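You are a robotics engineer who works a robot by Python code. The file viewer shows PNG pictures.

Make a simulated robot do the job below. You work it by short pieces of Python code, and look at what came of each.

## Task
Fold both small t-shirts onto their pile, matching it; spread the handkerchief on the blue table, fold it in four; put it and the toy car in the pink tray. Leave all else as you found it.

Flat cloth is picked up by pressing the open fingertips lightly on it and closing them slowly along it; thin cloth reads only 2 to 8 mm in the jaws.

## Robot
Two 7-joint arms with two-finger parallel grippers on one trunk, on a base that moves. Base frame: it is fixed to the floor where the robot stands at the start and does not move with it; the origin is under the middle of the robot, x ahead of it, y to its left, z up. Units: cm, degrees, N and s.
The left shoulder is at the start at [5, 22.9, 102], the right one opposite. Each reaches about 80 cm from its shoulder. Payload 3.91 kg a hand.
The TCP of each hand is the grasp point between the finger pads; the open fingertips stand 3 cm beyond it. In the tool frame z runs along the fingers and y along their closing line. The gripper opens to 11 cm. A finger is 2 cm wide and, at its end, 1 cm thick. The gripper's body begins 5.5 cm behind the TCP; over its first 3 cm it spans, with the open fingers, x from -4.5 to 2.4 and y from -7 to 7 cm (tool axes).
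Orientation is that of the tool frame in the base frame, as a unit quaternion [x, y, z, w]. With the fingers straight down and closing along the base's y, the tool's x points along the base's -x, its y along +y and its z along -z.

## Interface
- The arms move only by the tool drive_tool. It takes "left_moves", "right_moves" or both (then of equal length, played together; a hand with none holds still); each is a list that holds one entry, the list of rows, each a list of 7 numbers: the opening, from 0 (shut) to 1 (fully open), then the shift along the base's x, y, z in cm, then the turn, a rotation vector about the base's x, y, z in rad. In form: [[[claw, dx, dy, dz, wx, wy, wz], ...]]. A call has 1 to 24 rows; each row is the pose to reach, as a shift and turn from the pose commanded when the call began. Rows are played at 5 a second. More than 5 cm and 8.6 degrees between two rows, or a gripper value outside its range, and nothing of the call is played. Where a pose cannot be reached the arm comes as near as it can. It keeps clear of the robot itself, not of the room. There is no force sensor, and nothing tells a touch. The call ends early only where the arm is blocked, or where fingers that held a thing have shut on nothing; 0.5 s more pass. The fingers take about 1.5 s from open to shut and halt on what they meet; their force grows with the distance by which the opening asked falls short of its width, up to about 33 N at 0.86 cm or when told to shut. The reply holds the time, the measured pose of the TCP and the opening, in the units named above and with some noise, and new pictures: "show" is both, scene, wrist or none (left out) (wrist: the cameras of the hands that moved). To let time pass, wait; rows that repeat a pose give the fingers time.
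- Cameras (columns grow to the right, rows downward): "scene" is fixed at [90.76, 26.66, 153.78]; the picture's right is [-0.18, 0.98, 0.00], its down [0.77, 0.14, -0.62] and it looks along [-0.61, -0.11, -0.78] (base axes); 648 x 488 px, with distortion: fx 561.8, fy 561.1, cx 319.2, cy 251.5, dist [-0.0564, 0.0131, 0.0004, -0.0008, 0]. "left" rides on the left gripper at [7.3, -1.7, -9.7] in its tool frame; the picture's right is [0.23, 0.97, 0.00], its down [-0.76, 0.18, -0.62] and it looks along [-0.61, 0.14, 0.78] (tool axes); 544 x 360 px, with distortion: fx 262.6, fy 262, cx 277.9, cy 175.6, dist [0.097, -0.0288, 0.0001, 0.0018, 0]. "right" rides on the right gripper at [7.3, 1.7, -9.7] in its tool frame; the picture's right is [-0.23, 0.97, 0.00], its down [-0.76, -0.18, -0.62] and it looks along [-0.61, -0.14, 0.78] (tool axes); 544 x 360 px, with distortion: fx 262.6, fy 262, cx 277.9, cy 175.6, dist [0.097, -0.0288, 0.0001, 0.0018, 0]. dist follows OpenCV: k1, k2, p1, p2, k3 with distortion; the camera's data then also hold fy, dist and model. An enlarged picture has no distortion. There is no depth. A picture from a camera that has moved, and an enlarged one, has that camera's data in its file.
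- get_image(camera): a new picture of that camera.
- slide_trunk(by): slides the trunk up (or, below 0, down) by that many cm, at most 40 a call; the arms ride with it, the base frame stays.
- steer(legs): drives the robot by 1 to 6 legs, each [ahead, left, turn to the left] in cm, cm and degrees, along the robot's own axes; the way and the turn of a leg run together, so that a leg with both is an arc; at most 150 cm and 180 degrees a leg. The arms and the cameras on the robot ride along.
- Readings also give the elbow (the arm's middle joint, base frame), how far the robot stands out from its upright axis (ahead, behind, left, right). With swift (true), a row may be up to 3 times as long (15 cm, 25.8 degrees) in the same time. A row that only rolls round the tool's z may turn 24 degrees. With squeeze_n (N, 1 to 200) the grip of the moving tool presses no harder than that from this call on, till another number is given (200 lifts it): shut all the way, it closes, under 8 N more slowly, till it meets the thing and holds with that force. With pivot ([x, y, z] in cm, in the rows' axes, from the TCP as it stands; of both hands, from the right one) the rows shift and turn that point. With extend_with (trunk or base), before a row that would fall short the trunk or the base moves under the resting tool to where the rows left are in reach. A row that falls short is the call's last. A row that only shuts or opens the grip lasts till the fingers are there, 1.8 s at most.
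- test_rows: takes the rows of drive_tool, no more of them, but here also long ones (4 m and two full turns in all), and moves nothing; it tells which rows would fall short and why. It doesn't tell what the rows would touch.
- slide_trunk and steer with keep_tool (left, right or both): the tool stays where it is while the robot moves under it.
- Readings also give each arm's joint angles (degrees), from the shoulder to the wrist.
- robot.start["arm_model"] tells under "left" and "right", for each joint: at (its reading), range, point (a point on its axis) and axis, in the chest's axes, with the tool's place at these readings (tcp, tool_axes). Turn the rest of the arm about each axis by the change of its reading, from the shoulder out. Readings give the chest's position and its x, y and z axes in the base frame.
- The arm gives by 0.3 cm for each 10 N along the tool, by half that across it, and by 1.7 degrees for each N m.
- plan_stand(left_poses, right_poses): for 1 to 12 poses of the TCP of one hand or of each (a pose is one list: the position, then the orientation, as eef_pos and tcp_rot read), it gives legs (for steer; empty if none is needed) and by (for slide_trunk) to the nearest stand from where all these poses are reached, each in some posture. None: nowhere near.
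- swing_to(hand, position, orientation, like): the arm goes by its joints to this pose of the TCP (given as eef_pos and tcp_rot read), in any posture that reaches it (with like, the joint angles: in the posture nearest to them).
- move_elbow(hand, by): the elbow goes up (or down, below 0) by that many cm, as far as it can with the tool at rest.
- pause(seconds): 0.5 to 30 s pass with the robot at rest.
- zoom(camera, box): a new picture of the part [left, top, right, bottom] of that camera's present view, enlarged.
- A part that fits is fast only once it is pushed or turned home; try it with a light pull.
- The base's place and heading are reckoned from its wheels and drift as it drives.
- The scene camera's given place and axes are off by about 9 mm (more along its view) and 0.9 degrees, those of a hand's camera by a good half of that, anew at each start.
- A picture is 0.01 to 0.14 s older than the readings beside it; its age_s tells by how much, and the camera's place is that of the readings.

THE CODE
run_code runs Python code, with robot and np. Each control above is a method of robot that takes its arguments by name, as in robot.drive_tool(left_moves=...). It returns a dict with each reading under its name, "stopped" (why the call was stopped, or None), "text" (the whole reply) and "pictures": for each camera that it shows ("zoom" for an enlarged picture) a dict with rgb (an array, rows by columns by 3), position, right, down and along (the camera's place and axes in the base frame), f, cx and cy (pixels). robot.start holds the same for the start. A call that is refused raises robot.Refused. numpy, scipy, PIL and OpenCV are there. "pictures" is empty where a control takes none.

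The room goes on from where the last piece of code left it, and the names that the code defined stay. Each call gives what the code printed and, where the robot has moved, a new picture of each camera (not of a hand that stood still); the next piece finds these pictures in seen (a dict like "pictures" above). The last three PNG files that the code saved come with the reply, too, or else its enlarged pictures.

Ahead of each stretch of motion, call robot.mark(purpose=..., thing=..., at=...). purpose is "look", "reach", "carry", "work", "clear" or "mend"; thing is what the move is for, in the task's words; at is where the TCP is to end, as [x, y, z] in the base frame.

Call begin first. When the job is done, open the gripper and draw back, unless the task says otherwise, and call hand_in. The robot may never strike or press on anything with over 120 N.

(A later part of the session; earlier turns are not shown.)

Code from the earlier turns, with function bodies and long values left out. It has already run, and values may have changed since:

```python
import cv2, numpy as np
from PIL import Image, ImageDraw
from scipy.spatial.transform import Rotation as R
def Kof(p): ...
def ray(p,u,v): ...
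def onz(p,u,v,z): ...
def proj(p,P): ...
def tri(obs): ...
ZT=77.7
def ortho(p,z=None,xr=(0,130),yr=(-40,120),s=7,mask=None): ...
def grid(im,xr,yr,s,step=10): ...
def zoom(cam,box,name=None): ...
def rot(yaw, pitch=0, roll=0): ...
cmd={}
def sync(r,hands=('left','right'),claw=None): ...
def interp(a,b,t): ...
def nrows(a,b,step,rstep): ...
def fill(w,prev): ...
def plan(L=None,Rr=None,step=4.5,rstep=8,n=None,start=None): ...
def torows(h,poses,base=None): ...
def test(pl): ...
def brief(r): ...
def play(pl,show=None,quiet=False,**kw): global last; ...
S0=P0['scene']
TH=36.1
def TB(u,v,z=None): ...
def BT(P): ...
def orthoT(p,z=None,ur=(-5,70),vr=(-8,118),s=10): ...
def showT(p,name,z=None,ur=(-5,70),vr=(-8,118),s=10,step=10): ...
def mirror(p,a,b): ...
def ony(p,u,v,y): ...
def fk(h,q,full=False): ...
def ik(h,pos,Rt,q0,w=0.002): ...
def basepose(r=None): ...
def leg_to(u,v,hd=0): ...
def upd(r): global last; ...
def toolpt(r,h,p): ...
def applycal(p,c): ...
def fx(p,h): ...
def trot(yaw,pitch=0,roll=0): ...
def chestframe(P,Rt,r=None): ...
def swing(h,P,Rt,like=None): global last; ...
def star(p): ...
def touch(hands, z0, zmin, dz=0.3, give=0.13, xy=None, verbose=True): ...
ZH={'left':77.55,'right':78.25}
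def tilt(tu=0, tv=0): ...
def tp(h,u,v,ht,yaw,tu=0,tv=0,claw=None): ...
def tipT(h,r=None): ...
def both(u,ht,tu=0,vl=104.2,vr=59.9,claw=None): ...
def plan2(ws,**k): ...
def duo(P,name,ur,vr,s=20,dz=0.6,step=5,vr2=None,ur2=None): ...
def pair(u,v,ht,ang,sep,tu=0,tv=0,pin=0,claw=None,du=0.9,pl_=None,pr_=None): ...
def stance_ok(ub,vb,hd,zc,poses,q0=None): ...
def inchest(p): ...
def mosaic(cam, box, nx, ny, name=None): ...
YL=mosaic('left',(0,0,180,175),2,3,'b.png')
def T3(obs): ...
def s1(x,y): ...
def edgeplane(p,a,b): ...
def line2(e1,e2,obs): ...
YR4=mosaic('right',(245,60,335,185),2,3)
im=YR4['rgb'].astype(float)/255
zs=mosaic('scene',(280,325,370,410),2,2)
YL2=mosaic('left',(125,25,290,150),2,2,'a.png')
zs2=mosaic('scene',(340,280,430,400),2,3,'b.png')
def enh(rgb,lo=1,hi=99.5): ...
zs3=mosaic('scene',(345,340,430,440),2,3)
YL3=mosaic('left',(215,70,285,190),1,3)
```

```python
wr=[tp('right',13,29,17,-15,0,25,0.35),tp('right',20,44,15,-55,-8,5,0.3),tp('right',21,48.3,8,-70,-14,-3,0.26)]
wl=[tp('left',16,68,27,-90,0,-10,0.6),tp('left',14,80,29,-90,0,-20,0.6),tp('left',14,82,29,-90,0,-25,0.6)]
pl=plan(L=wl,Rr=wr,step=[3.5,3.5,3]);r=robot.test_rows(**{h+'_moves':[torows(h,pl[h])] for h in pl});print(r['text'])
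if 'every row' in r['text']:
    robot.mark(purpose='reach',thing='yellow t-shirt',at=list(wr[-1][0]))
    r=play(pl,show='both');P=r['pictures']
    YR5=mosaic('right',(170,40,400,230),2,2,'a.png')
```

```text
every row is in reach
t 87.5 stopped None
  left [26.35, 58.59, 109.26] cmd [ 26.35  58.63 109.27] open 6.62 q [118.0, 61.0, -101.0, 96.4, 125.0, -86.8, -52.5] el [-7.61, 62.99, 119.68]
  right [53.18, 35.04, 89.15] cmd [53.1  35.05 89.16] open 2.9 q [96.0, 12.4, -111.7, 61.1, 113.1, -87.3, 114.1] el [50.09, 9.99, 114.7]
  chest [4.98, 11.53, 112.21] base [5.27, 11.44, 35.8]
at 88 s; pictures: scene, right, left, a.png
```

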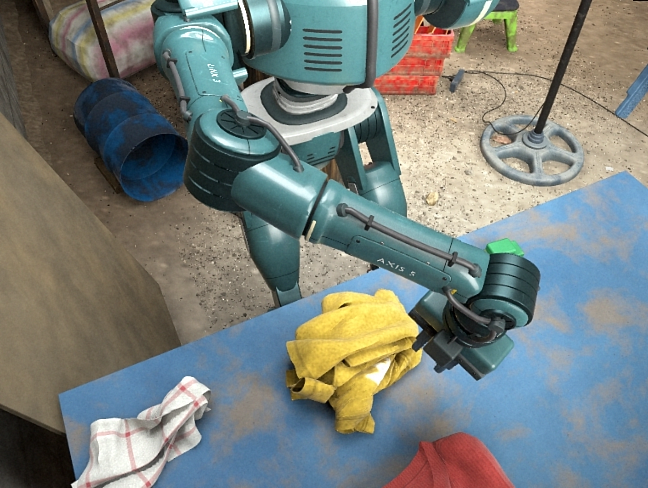

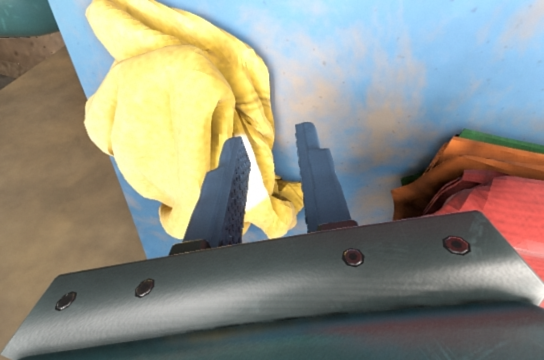

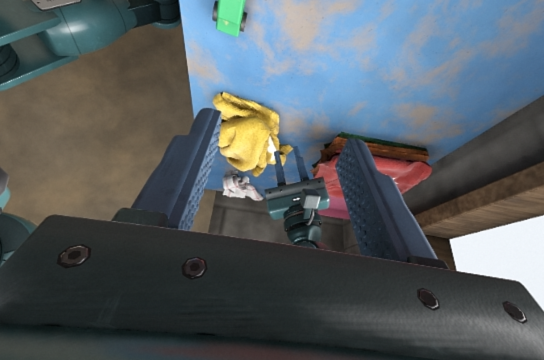

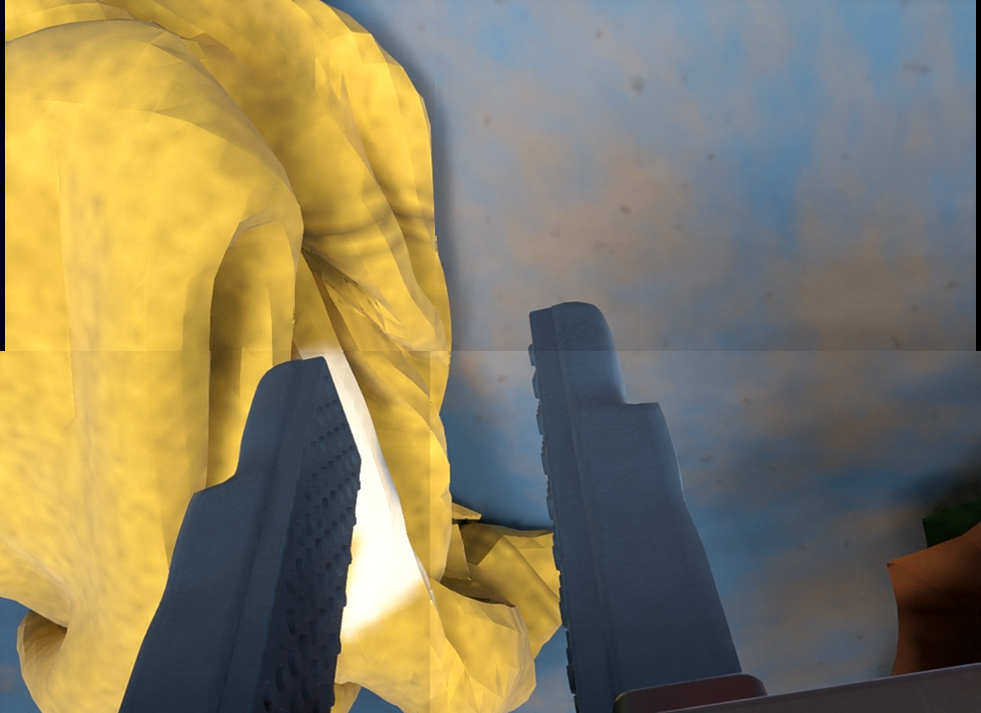

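```python
def OZ(p,h,x,y,ht):
    t=BT(onz(fx(p,h) if h!='scene' else p,x,y,(ZH[h] if h!='scene' else ZT)+ht));t[2]=ht;return t.round(1)
for n,a in dict(edge=(436,218,1.5),groove=(397,218,2),midridge=(382,225,2.6),seamin=(305,235,2.5),topheap=(300,215,7),e2=(430,125,1.5),e3=(448,320,1.5)).items(): print(n,OZ(YR5,'right',*a))
```

```text
edge [19.2 47.7  1.5]
groove [18.6 47.8  2. ]
midridge [18.4 47.9  2.6]
seamin [16.8 47.2  2.5]
topheap [18.4 50.   7. ]
e2 [18.9 49.5  1.5]
e3 [19.7 45.5  1.5]
at 88 s; pictures: none, as the robot has not moved
```

```python
wr=[tp('right',21.3,48.2,6,-72,-24,-5,0.26),tp('right',18.7,47.5,1.1,-72,-24,-5,0.26)]
pl=plan(Rr=wr,step=[2,1.5]);r=test(pl)
robot.mark(purpose='reach',thing='yellow t-shirt',at=list(wr[-1][0]))
r=play(pl,show='both');print(tipT('right'))
a=zoom('right',(190,70,370,190))
robot.mark(purpose='work',thing='yellow t-shirt',at=list(wr[-1][0]))
r=play(plan(Rr=[(None,None,0)],n=[2]),show='both');print(tipT('right'))
b=zoom('right',(190,70,370,190))
Image.fromarray(np.hstack([a['rgb'],b['rgb']])).save('a.png')
```

```text
every row is in reach
t 89.1 stopped None
  left [26.34, 58.6, 109.26] cmd [ 26.35  58.63 109.27] open 6.62 q [118.1, 61.0, -101.0, 96.3, 125.1, -86.9, -52.4] el [-7.61, 62.99, 119.68]
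  right [52.17, 33.39, 82.05] cmd [52.06 33.42 82.08] open 2.9 q [86.8, 7.2, -114.8, 49.2, 115.8, -91.0, 109.6] el [48.71, 12.4, 109.59]
  chest [4.98, 11.54, 112.15] base [5.27, 11.44, 35.8]
[18.77 47.41  1.07]
t 90.5 stopped None
  left [26.35, 58.59, 109.26] cmd [ 26.35  58.63 109.27] open 6.62 q [118.1, 61.0, -101.0, 96.3, 125.0, -86.9, -52.4] el [-7.61, 62.99, 119.68]
  right [52.18, 33.4, 82.08] cmd [52.06 33.42 82.08] open 0.0 q [86.8, 7.2, -114.7, 49.2, 115.7, -91.0, 109.6] el [48.71, 12.4, 109.59]
  chest [4.98, 11.54, 112.15] base [5.27, 11.44, 35.8]
[18.79 47.41  1.1 ]
at 91 s; pictures: scene, right, a.png
```

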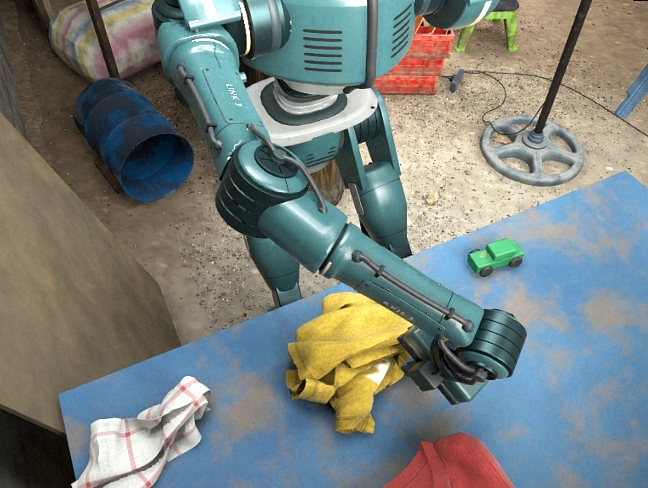

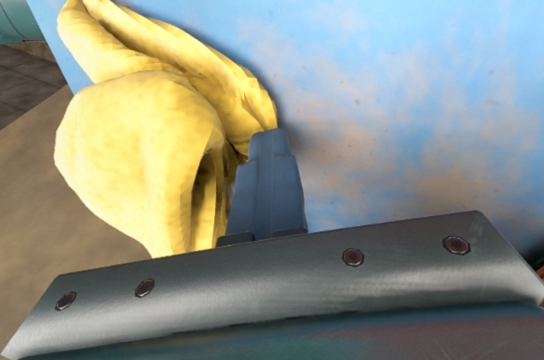

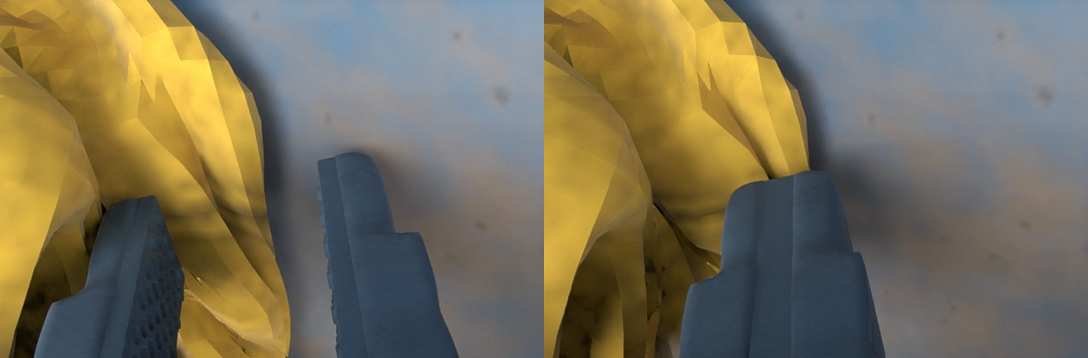

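```python
r=robot.get_image(camera='right');print(r['text']);print(tipT('right'),cmd['right'][2])
YR6=mosaic('right',(180,50,360,200),2,2,'a.png')
```

```text
taken
[18.79 47.41  1.1 ] 0.0
at 91 s; pictures: a.png
```

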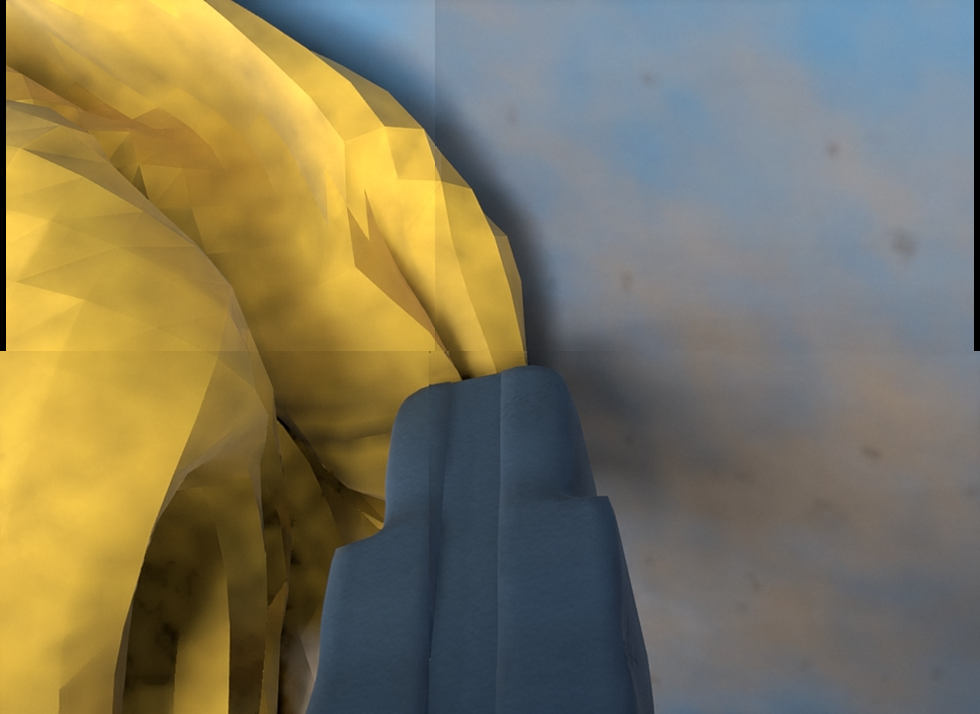

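```python
robot.mark(purpose='mend',thing='yellow t-shirt',at=list(TB(18.7,47.5,81.5)))
wr=[tp('right',19.3,47.6,2.4,-72,-20,-3,0.33),tp('right',18.9,47.6,0.9,-72,-12,0,0.33)]
r=play(plan(Rr=wr,step=[1,1]),quiet=True)
r=touch(['right'],cmd['right'][0][2]-0.3,cmd['right'][0][2]-1.6,dz=0.3,give=0.15);print(tipT('right'))
a=zoom('right',(190,70,370,190))
p=cmd['right'][0]
r=play(plan(Rr=[(p-[0,0,0.3],None,0)],n=[7]),show='both');print(tipT('right'))
b=zoom('right',(190,70,370,190))
Image.fromarray(np.hstack([a['rgb'],b['rgb']])).save('a.png')
```

```text
right cmd 81.78 give 0.08
right cmd 81.48 give 0.36
[18.97 47.61  0.66]
t 101.2 stopped None
  left [26.27, 58.54, 109.32] cmd [ 26.35  58.63 109.27] open 6.62 q [118.1, 61.0, -101.0, 96.4, 125.0, -86.9, -52.4] el [-7.7, 63.0, 119.71]
  right [51.87, 33.08, 81.55] cmd [51.83 33.06 81.18] open 0.74 q [89.8, 16.8, -114.1, 68.6, 108.4, -75.7, 119.0] el [51.09, 7.8, 111.22]
  chest [4.95, 11.53, 112.15] base [5.27, 11.44, 35.8]
[18.95 47.58  0.36]
at 101 s; pictures: scene, right, a.png
```

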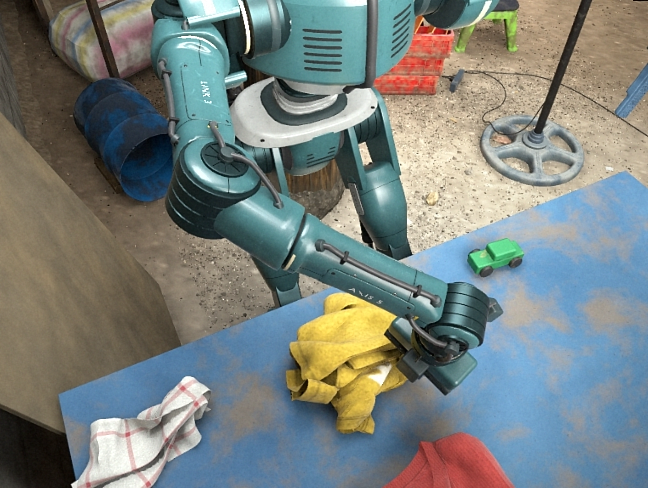

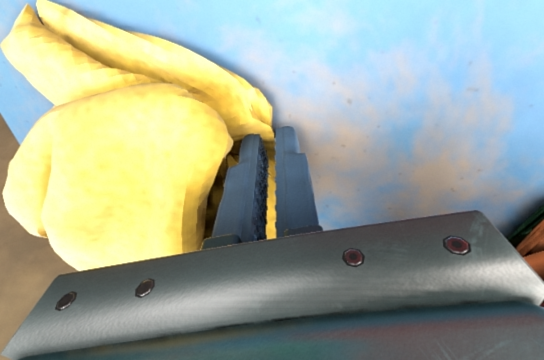

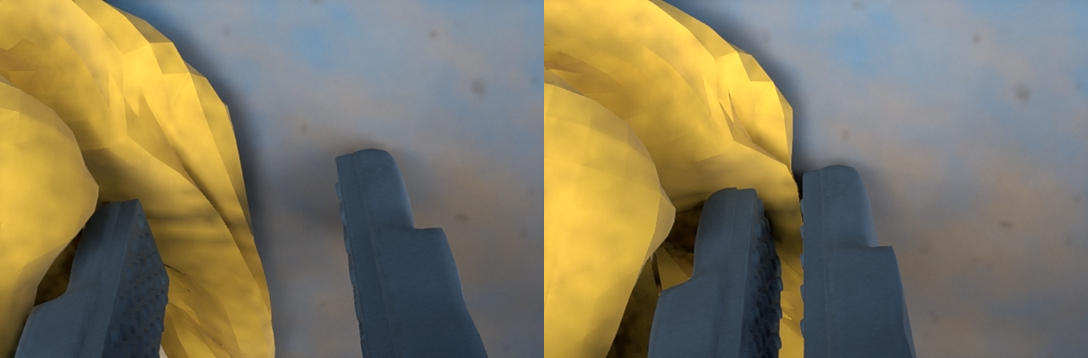

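```python
wr=[tp('right',19,47.6,6,-70,-10,0,0),tp('right',17,49,26,-10,0,0,0),tp('right',14,50,47,75,10,15,0)]
pl=plan(Rr=wr,step=[2,3,3]);r=test(pl)
if 'every row' in r['text']:
    robot.mark(purpose='work',thing='yellow t-shirt',at=list(wr[-1][0]+[0,0,14]))
    r=play(pl)
    if not r['stopped']:
        r=robot.slide_trunk(by=14);last=r
        for h in cmd: cmd[h]=(cmd[h][0]+[0,0,14],cmd[h][1],cmd[h][2])
        brief(r);print(tipT('left'),tipT('right'))
        HS=mosaic('scene',(330,0,580,400),2,3,'a.png')
```

```text
every row is in reach
t 109.9 stopped None
  left [26.32, 58.6, 109.28] cmd [ 26.35  58.63 109.27] open 6.62 q [118.1, 61.0, -101.0, 96.3, 125.0, -87.0, -52.4] el [-7.7, 63.0, 119.71]
  right [46.07, 30.82, 128.12] cmd [ 45.99  30.82 128.1 ] open 0.23 q [124.0, 25.3, -75.0, 75.8, 114.9, -105.6, -13.1] el [48.3, 0.5, 128.71]
  chest [4.97, 11.55, 112.13] base [5.27, 11.44, 35.8]
t 112.3 stopped None
  left [26.34, 58.66, 123.14] cmd [ 26.35  58.63 123.27] open 6.62 q [119.1, 60.9, -102.5, 96.3, 125.5, -86.4, -52.9] el [-7.69, 62.9, 133.9]
  right [46.1, 30.88, 142.03] cmd [ 45.99  30.82 142.1 ] open 0.23 q [124.6, 25.5, -76.2, 75.9, 115.6, -104.9, -13.2] el [48.2, 0.31, 142.92]
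  chest [5.01, 11.55, 126.12] base [5.27, 11.44, 35.8]
[14.02 82.03 42.87] [14.14 49.99 60.93]
at 113 s; pictures: scene, right, left, a.png
```

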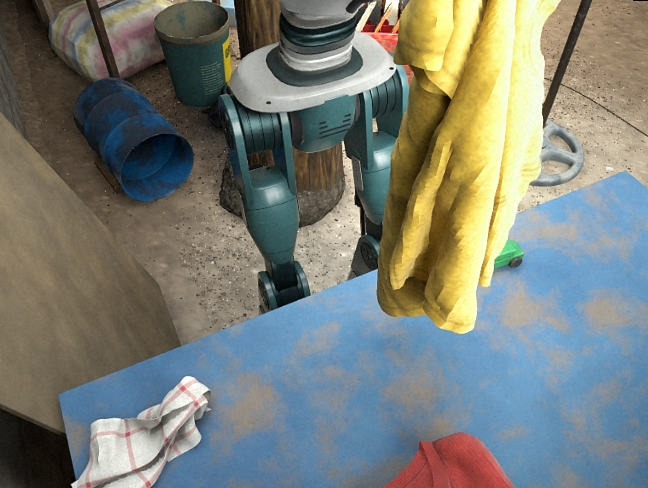

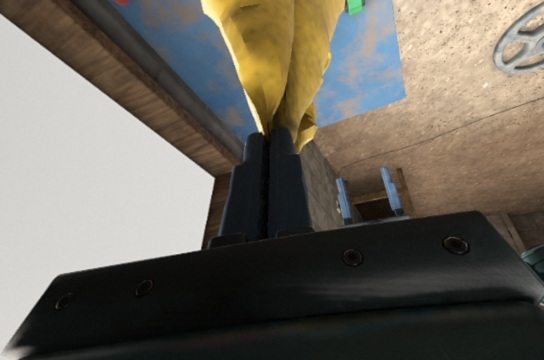

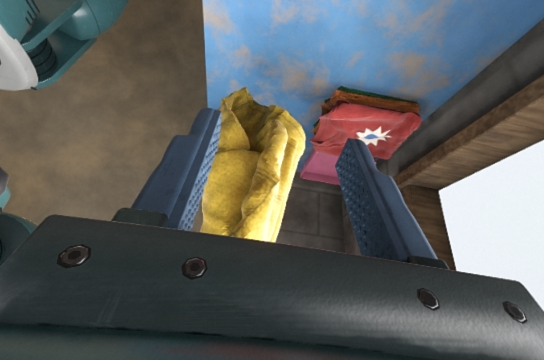

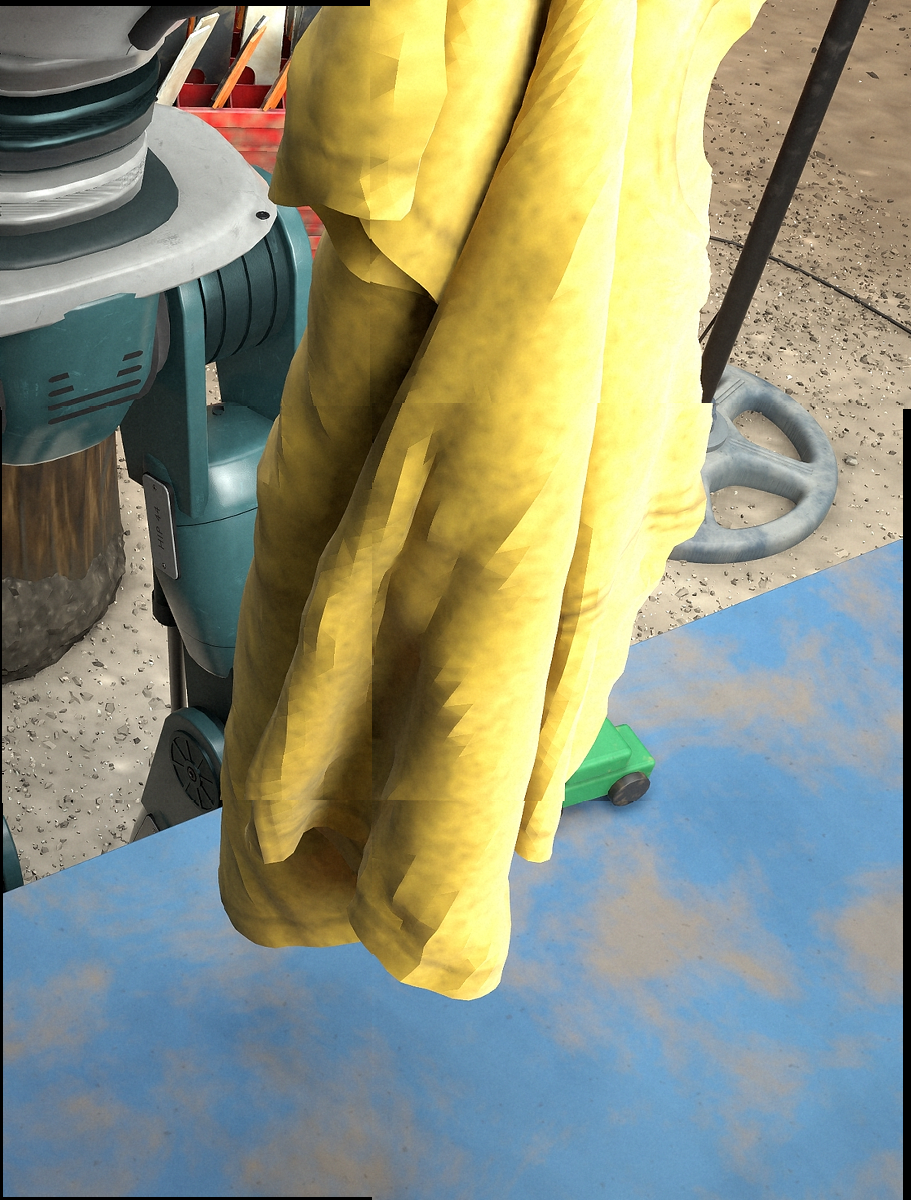

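```python
HL=mosaic('left',(190,80,320,250),2,3)
Image.fromarray(enh(HL['rgb'])).save('a.png')
HR=mosaic('right',(190,0,350,170),2,2,'b.png')
HS2=mosaic('scene',(470,0,570,300),1,4)
Image.fromarray(enh(HS2['rgb'])).save('c.png')
```

```text
at 114 s; pictures: a.png, b.png, c.png
```

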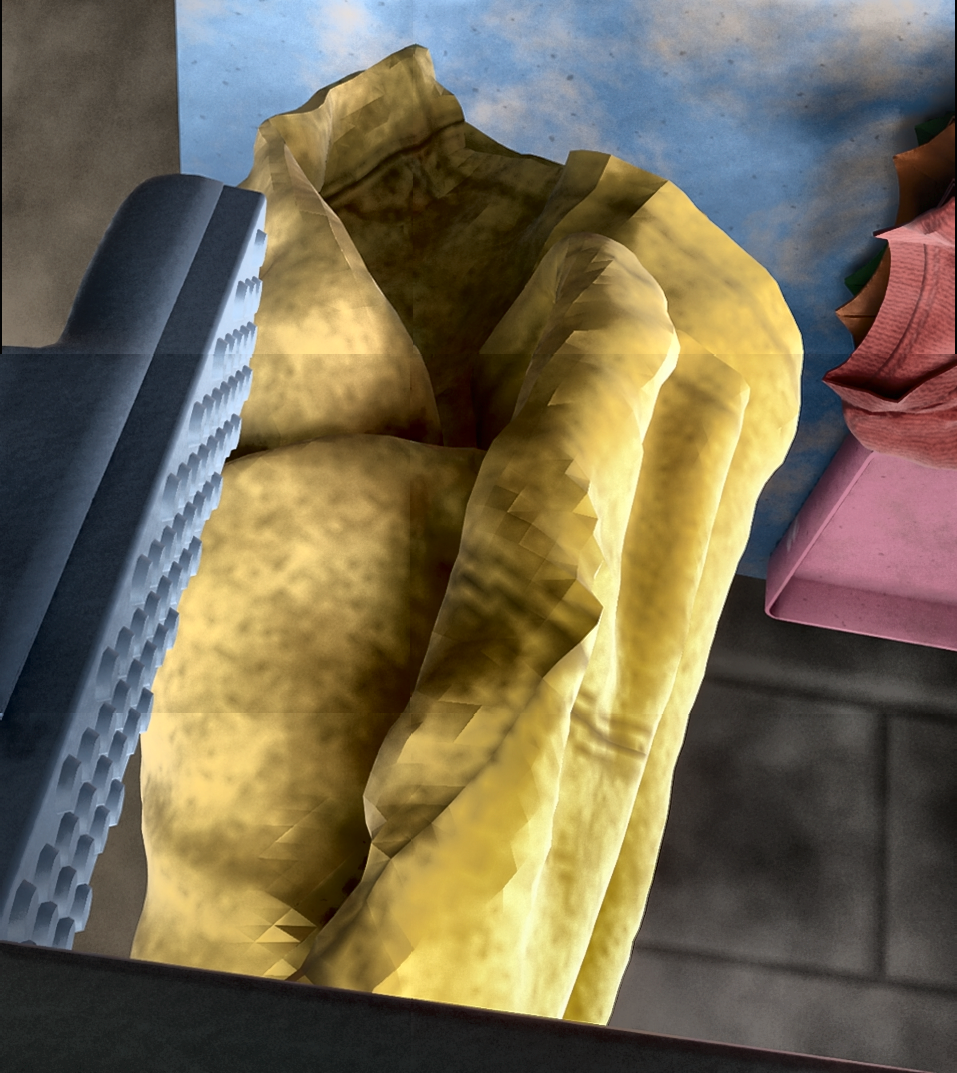

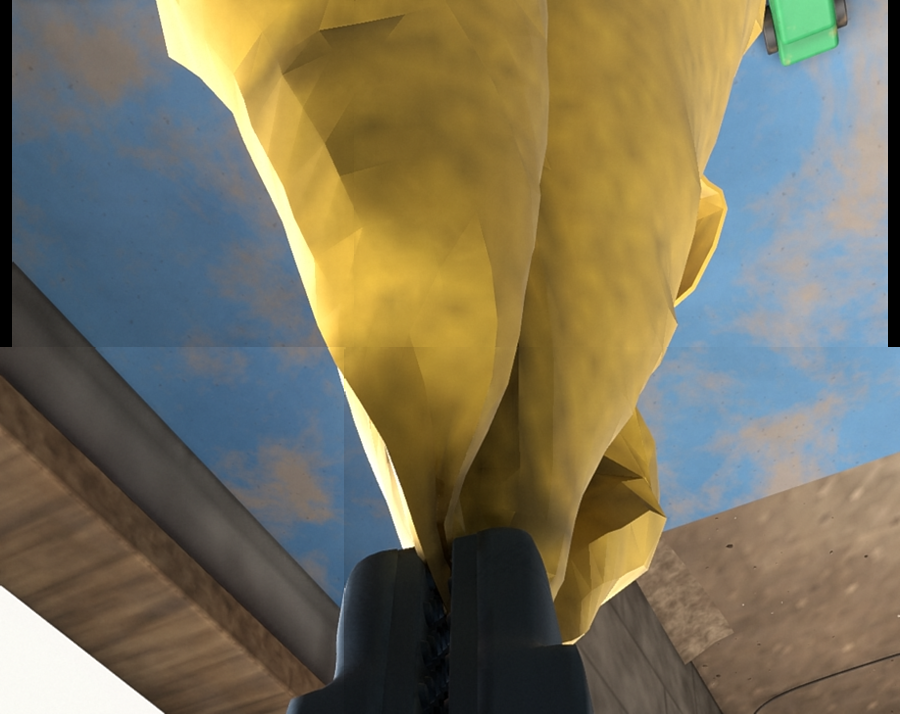

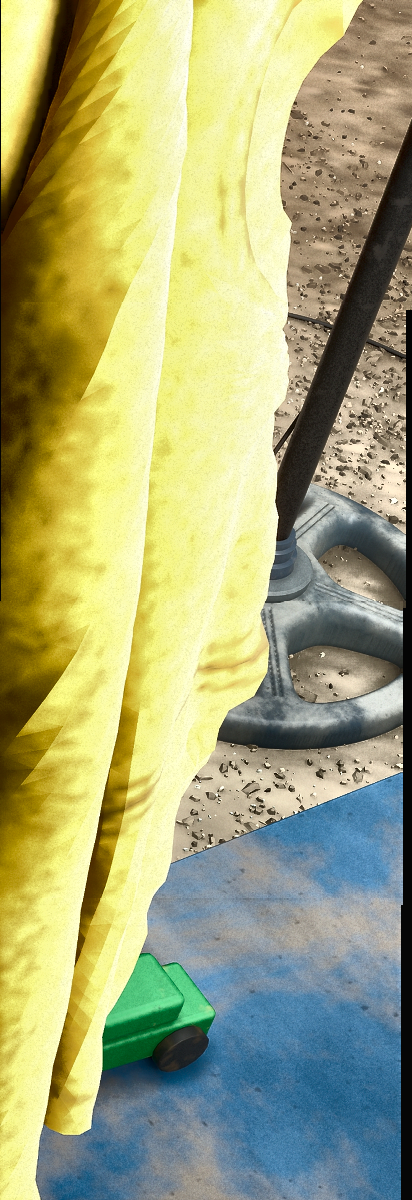

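```python
hl=fx(HL,'left')
print('S2',T3([(hl,600,612),(HS2,268,640)]))
print('seam2',T3([(hl,645,755),(HS2,105,815)]))
print('cuff',T3([(hl,600,235),(HS2,150,930)]))
wl=[tp('left',13,72,36,-90,0,-55,0.6),tp('left',13,66,33,-90,0,-75,0.6)]
pl=plan(L=wl,step=3.5);r=test(pl)
```

```text
S2 (array([16.5, 60.9, 34.8]), array([0.45, 0.45]))
seam2 (array([19.5, 53. , 34.5]), array([0.19, 0.19]))
cuff (array([16.2, 60.1, 23.4]), array([0.33, 0.33]))
every row is in reach
at 114 s; pictures: scene
```

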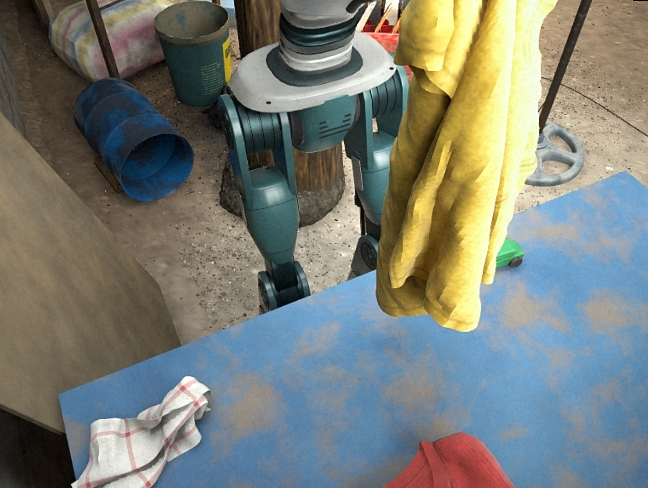

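```python
wl=[tp('left',15.5,74,38,-90,0,-55,0.6),tp('left',16.3,68,35.5,-90,0,-78,0.55)]
robot.mark(purpose='reach',thing='yellow t-shirt',at=list(wl[-1][0]))
r=play(plan(L=wl,step=3),show='both')
HL2=mosaic('left',(140,10,420,250),2,3)
Image.fromarray(enh(HL2['rgb'])).save('a.png')
HS3=mosaic('scene',(470,60,610,260),2,3)
Image.fromarray(HS3['rgb']).save('b.png')
```

```text
t 115.7 stopped None
  left [35.46, 50.01, 113.73] cmd [ 35.48  50.02 113.67] open 6.02 q [72.9, 58.5, -82.2, 95.8, 159.5, -52.0, -87.8] el [-5.4, 63.71, 121.1]
  right [46.05, 30.82, 142.12] cmd [ 45.99  30.82 142.1 ] open 0.23 q [124.7, 25.5, -76.1, 75.8, 115.7, -105.0, -13.2] el [48.2, 0.31, 142.92]
  chest [4.99, 11.52, 126.13] base [5.27, 11.44, 35.8]
at 116 s; pictures: scene, left, a.png, b.png
```

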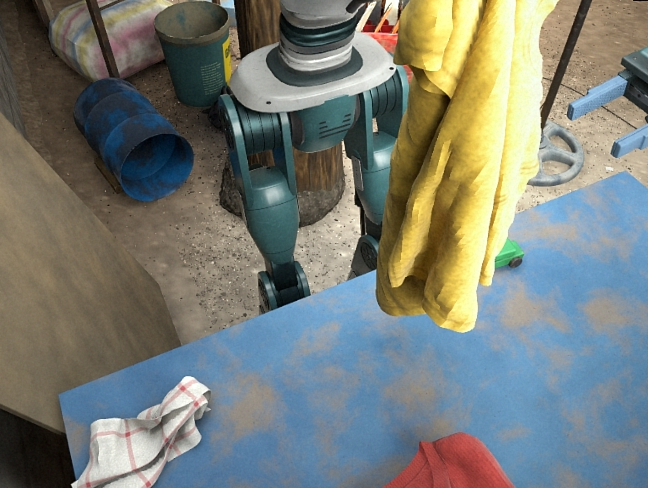

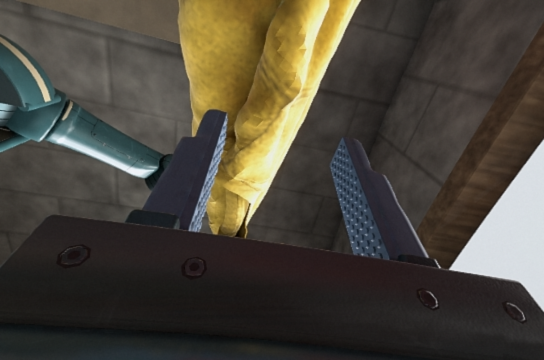

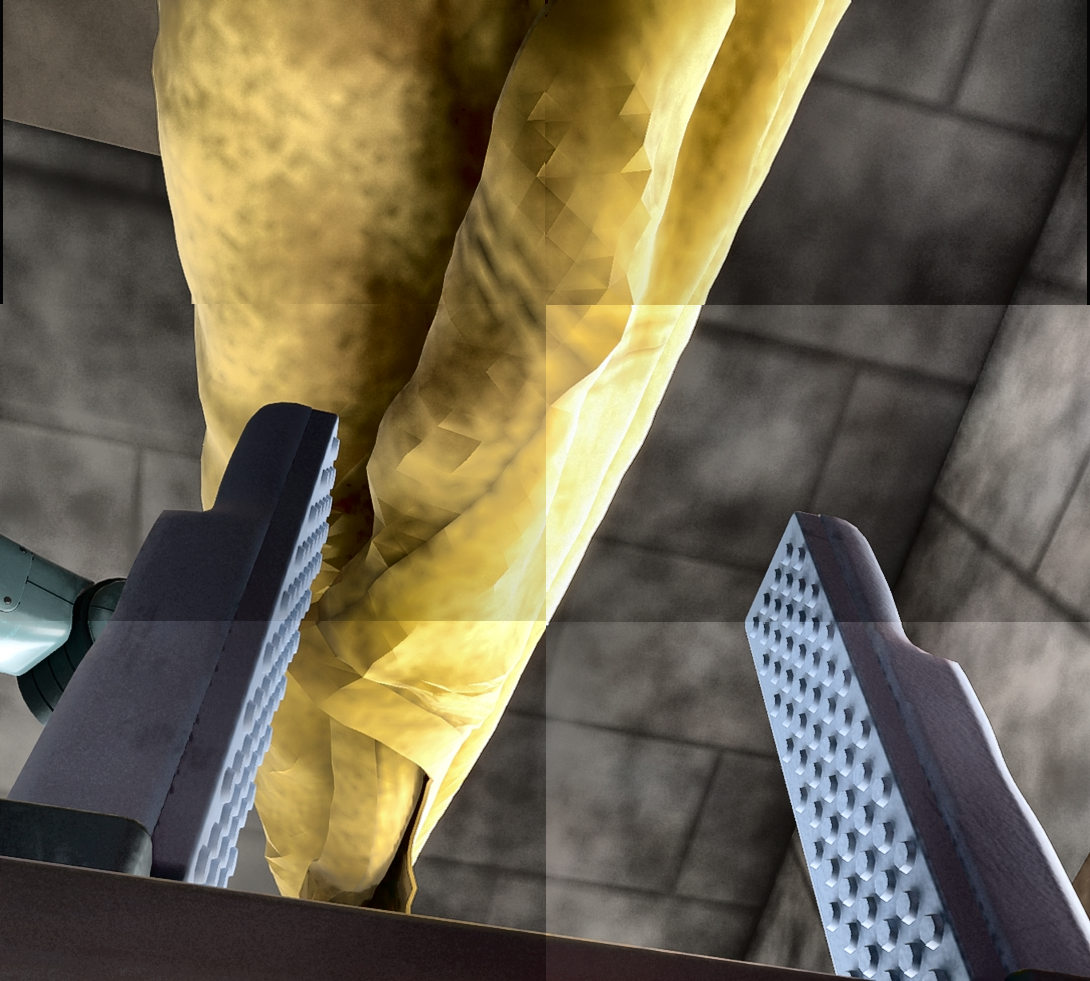

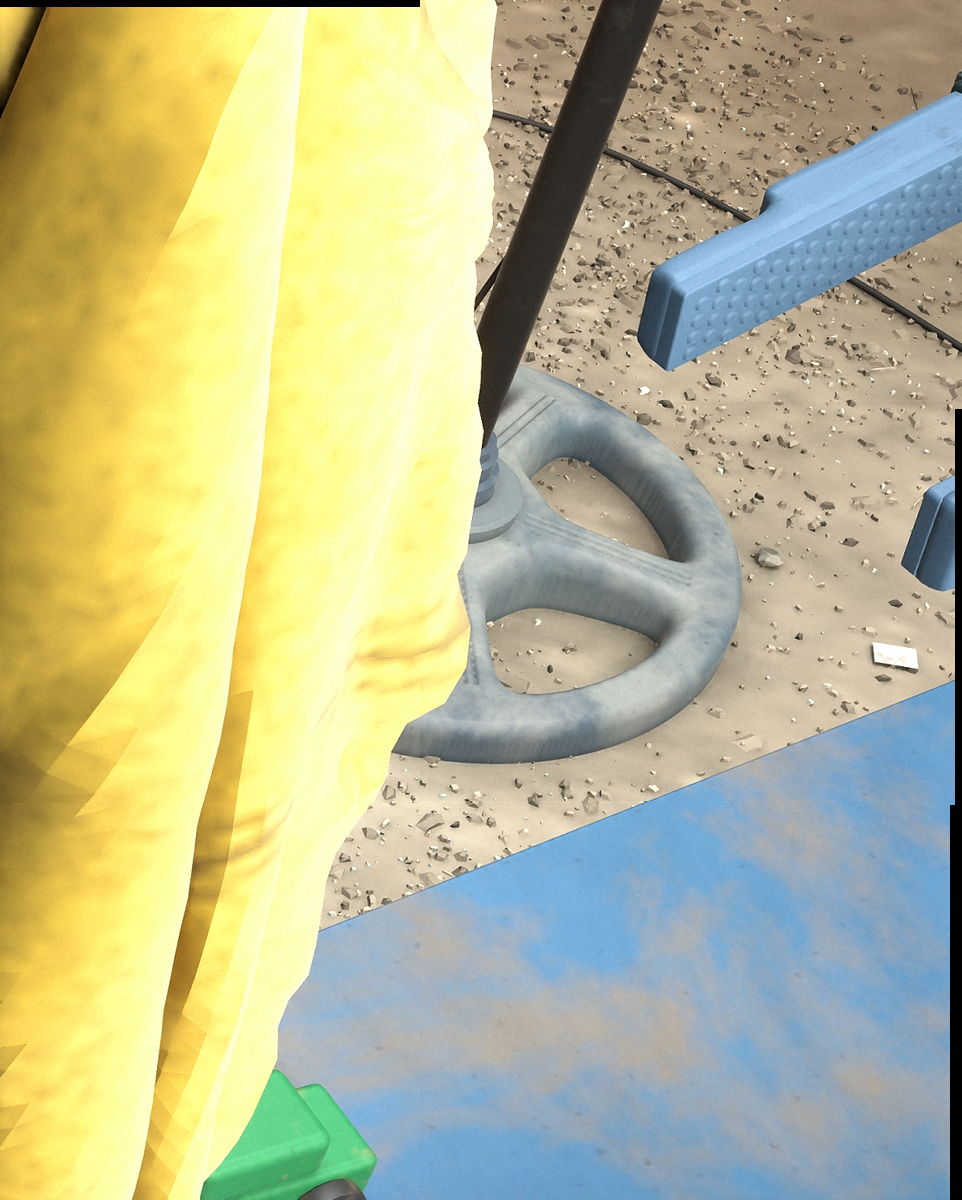

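```python
hl2=fx(HL2,'left')
print('S2',T3([(hl2,612,352),(HS3,468,625)]),T3([(hl2,612,352),(hl,600,612)]))
print('neck',T3([(hl2,360,680),(HS3,490,130)]))
print('front seam',T3([(hl2,470,235),(hl,465,565)]))
```

```text
S2 (array([17. , 60.8, 34.3]), array([0.58, 0.58])) (array([17.3, 60.2, 34.1]), array([0.29, 0.29]))
neck (array([13.6, 60.1, 43. ]), array([0.55, 0.55]))
front seam (array([14.2, 58.5, 32.7]), array([0.25, 0.25]))
at 116 s; pictures: none, as the robot has not moved
```

```python
def tq(h,u,v,ht,yaw,pitch=0,roll=0,claw=None):
    Rt=trot(yaw,pitch,roll);return (TB(u,v,ZH[h]+ht)-Rt.apply([0,0,3]),Rt,claw)
wl=[tq('left',17.6,63,35.3,-108,78,0,0.55),tq('left',16.1,58,34.6,-108,78,0,0.55)]
robot.mark(purpose='reach',thing='yellow t-shirt',at=list(wl[-1][0]))
r=play(plan(L=wl,step=[2.5,1.8]),show='both')
a=zoom('left',(160,50,400,220))
robot.mark(purpose='work',thing='yellow t-shirt',at=list(wl[-1][0]))
r=play(plan(L=[(None,None,0)],n=[1]),show='both')
b=zoom('left',(160,50,400,220))
Image.fromarray(np.hstack([a['rgb'],b['rgb']])).save('a.png')
```

```text
t 118.1 stopped None
  left [41.99, 42.18, 112.72] cmd [ 42.02  42.24 112.77] open 6.02 q [64.0, 33.9, -65.8, 79.4, 142.8, -69.1, -80.5] el [6.1, 60.1, 115.2]
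  right [46.06, 30.84, 142.09] cmd [ 45.99  30.82 142.1 ] open 0.23 q [124.7, 25.5, -76.1, 75.9, 115.7, -105.0, -13.2] el [48.2, 0.31, 142.92]
  chest [5.0, 11.54, 126.14] base [5.27, 11.44, 35.8]
t 119.5 stopped None
  left [41.98, 42.21, 112.74] cmd [ 42.02  42.24 112.77] open 0.25 q [64.0, 33.9, -65.8, 79.3, 142.9, -69.1, -80.5] el [6.1, 60.1, 115.2]
  right [46.06, 30.83, 142.09] cmd [ 45.99  30.82 142.1 ] open 0.23 q [124.7, 25.5, -76.1, 75.9, 115.7, -105.0, -13.2] el [48.2, 0.31, 142.92]
  chest [5.0, 11.53, 126.14] base [5.27, 11.44, 35.8]
at 120 s; pictures: scene, left, a.png
```

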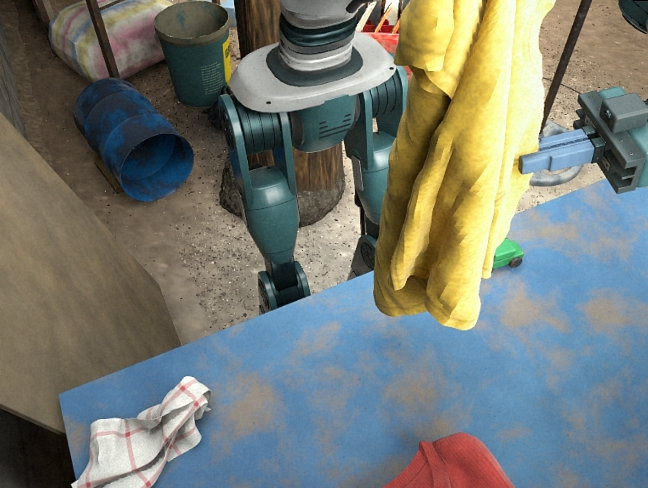

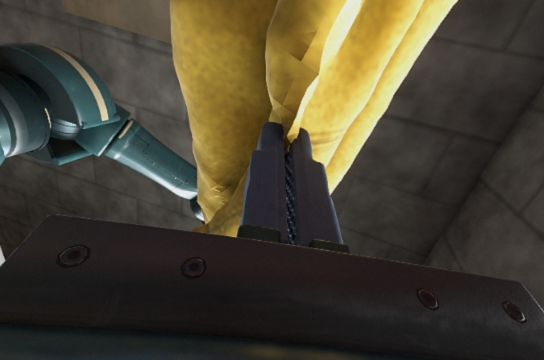

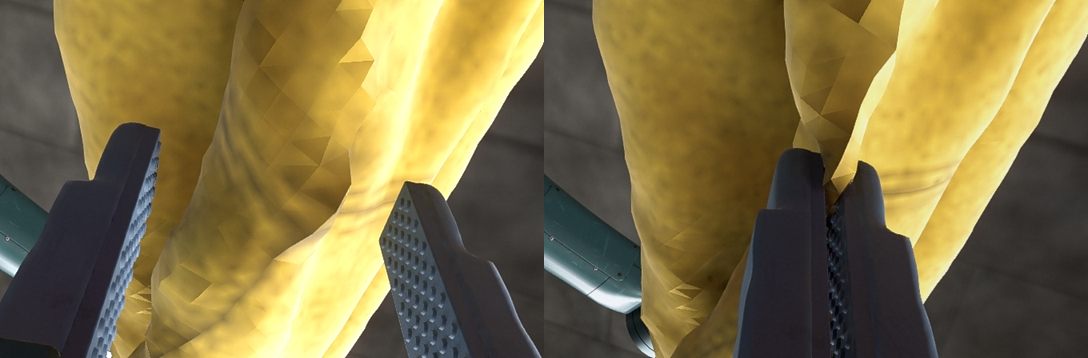

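```python
wl=[tq('left',15,65,42,-100,50,0,0),tq('left',12,70,50,-90,18,0,0)]
wr=[tq('right',13.5,45,57,82,17,0,0),tq('right',12.8,41.5,50,90,18,0,0)]
pl=plan(L=wl,Rr=wr,step=2.5);r=test(pl)
print([round(float(np.linalg.norm(a[0]+a[1].apply([0,0,3])-b[0]-b[1].apply([0,0,3]))),1) for a,b in zip(pl['left'],pl['right'])])
robot.mark(purpose='work',thing='yellow t-shirt',at=list(wl[-1][0]))
r=play(pl,show='both')
HS4=mosaic('scene',(290,0,648,400),3,3,'a.png')
a=zoom('right',(160,0,400,200));b=zoom('left',(160,0,400,200))
Image.fromarray(np.hstack([a['rgb'],b['rgb']])).save('b.png')
```

```text
every row is in reach
[27.0, 26.0, 25.4, 25.2, 25.5, 25.2, 25.3, 25.9, 27.0, 28.5]
t 123.4 stopped None
  left [32.09, 47.5, 130.38] cmd [ 32.01  47.48 130.4 ] open 0.25 q [111.4, 40.7, -77.5, 95.0, 118.6, -98.2, -26.9] el [3.08, 61.61, 135.59]
  right [50.65, 23.45, 131.09] cmd [ 50.54  23.42 131.1 ] open 0.22 q [112.3, 44.8, -78.4, 92.1, 119.5, -101.0, -33.2] el [51.9, -8.0, 135.41]
  chest [5.0, 11.53, 126.15] base [5.27, 11.44, 35.8]
at 125 s; pictures: scene, right, left, a.png, b.png
```

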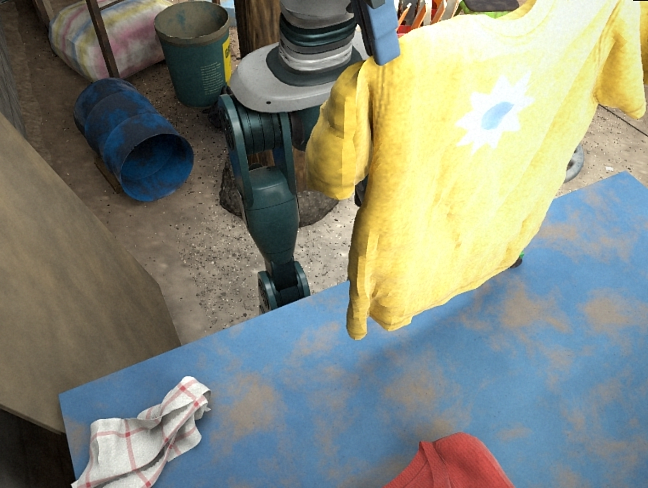

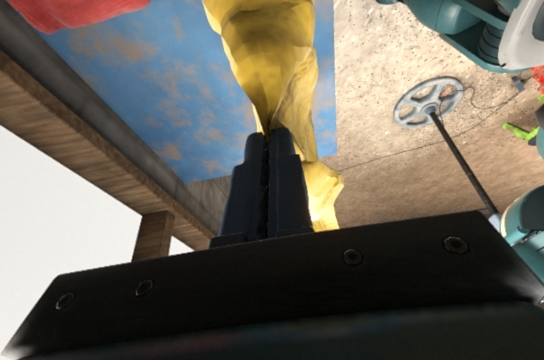

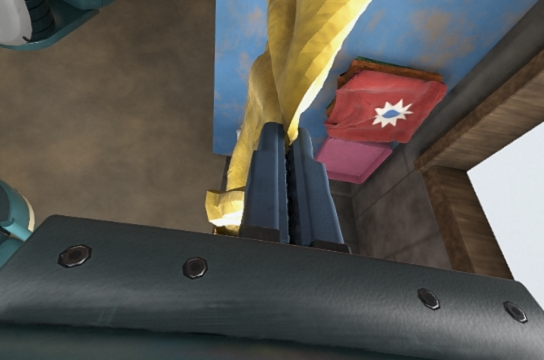

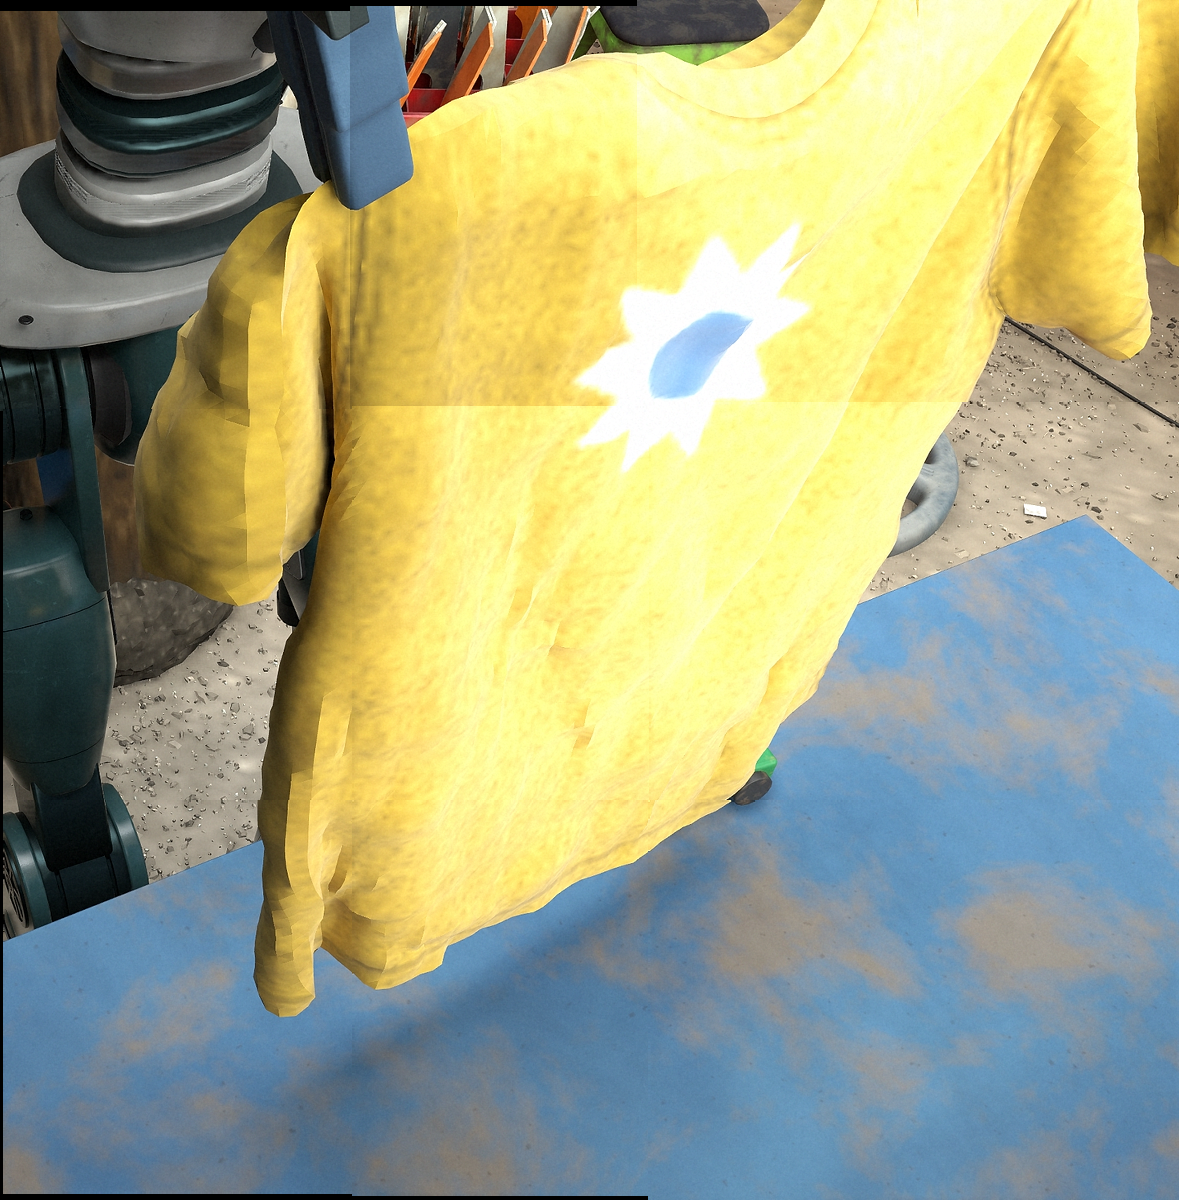

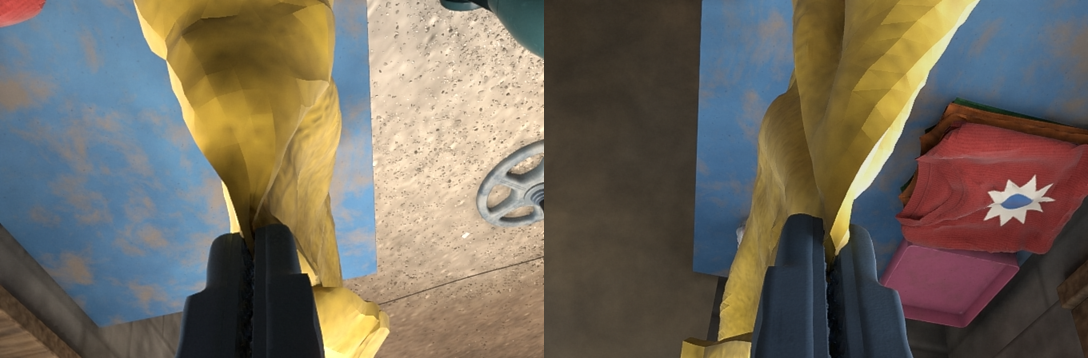

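```python
def chain(ub,vb,hd,zc,seq,q0=None):
    C=R.from_euler('z',TH+hd,degrees=True);c=TB(ub,vb,zc);q={h:np.array(last[h+'_joint angles'],float) for h in('left','right')};out=[]
    for L,Rr in seq:
        s=''
        for h,p in(('left',L),('right',Rr)):
            if p is None: continue
            q[h],e=ik(h,C.inv().apply(p[0]-c),C.inv()*p[1],q[h])
            s+=' %s %s e%.1f'%(h[0],q[h].round().astype(int).tolist(),e)
        out.append(s)
    return out
SEP=29.0
def sh(u,v,ht,ang,tL=(0,0),tR=(0,0),claw=None,sep=None):
    sep=sep or SEP;a=np.radians(ang);d=np.array([np.cos(a),np.sin(a)])
    return (tp('left',u+d[0]*sep/2,v+d[1]*sep/2,ht,ang-180,*tL,claw),tp('right',u+0.8-d[0]*sep/2,v-d[1]*sep/2,ht,ang,*tR,claw))
for ub,vb,hd,zc in((-17,73,0,120),(-19,76,-8,120),(-21,79,-10,120)):
    seq=[sh(30,66,50,45,(15,-15),(15,15)),sh(31,58,45,8,(25,-30),(15,0)),sh(30.5,80,22,5,(10,-15),(10,10)),sh(30,101,1.5,3,(8,-10),(10,22))]
    print(ub,vb,hd,zc);print('\n'.join(chain(ub,vb,hd,zc,seq)))
```

```text
-17 73 0 120
 l [117, 12, -82, 54, 104, -95, -88] e0.0 r [128, 52, -79, 107, 121, -100, 21] e0.0
 l [108, -5, -81, 44, 97, -69, -121] e0.0 r [134, 48, -88, 119, 119, -101, 66] e0.0
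 l [91, 22, -92, 64, 96, -72, -134] e0.0 r [104, 12, -99, 117, 87, -71, 102] e0.0
 l [71, 32, -93, 46, 97, -59, -166] e0.0 r [68, -22, -109, 69, 60, -53, 100] e0.0
-19 76 -8 120
 l [117, 17, -83, 56, 102, -96, -84] e0.0 r [124, 45, -80, 98, 118, -98, 9] e0.0
 l [108, 1, -82, 44, 95, -69, -118] e0.0 r [130, 43, -89, 110, 115, -98, 54] e0.0
 l [92, 29, -92, 66, 95, -72, -130] e0.0 r [103, 9, -99, 111, 89, -70, 90] e0.0
 l [71, 41, -95, 53, 96, -57, -160] e0.0 r [56, -22, -97, 66, 51, -61, 83] e0.0
-21 79 -10 120
 l [118, 12, -85, 46, 102, -95, -87] e0.0 r [122, 43, -80, 91, 116, -99, 2] e0.0
 l [109, -8, -84, 25, 98, -69, -127] e0.0 r [127, 43, -89, 105, 112, -99, 47] e0.0
 l [92, 25, -94, 59, 97, -71, -131] e0.0 r [101, 13, -98, 110, 89, -71, 83] e0.0
 l [72, 38, -96, 49, 98, -57, -159] e0.0 r [71, -22, -112, 68, 68, -48, 87] e0.0
at 125 s; pictures: none, as the robot has not moved
```

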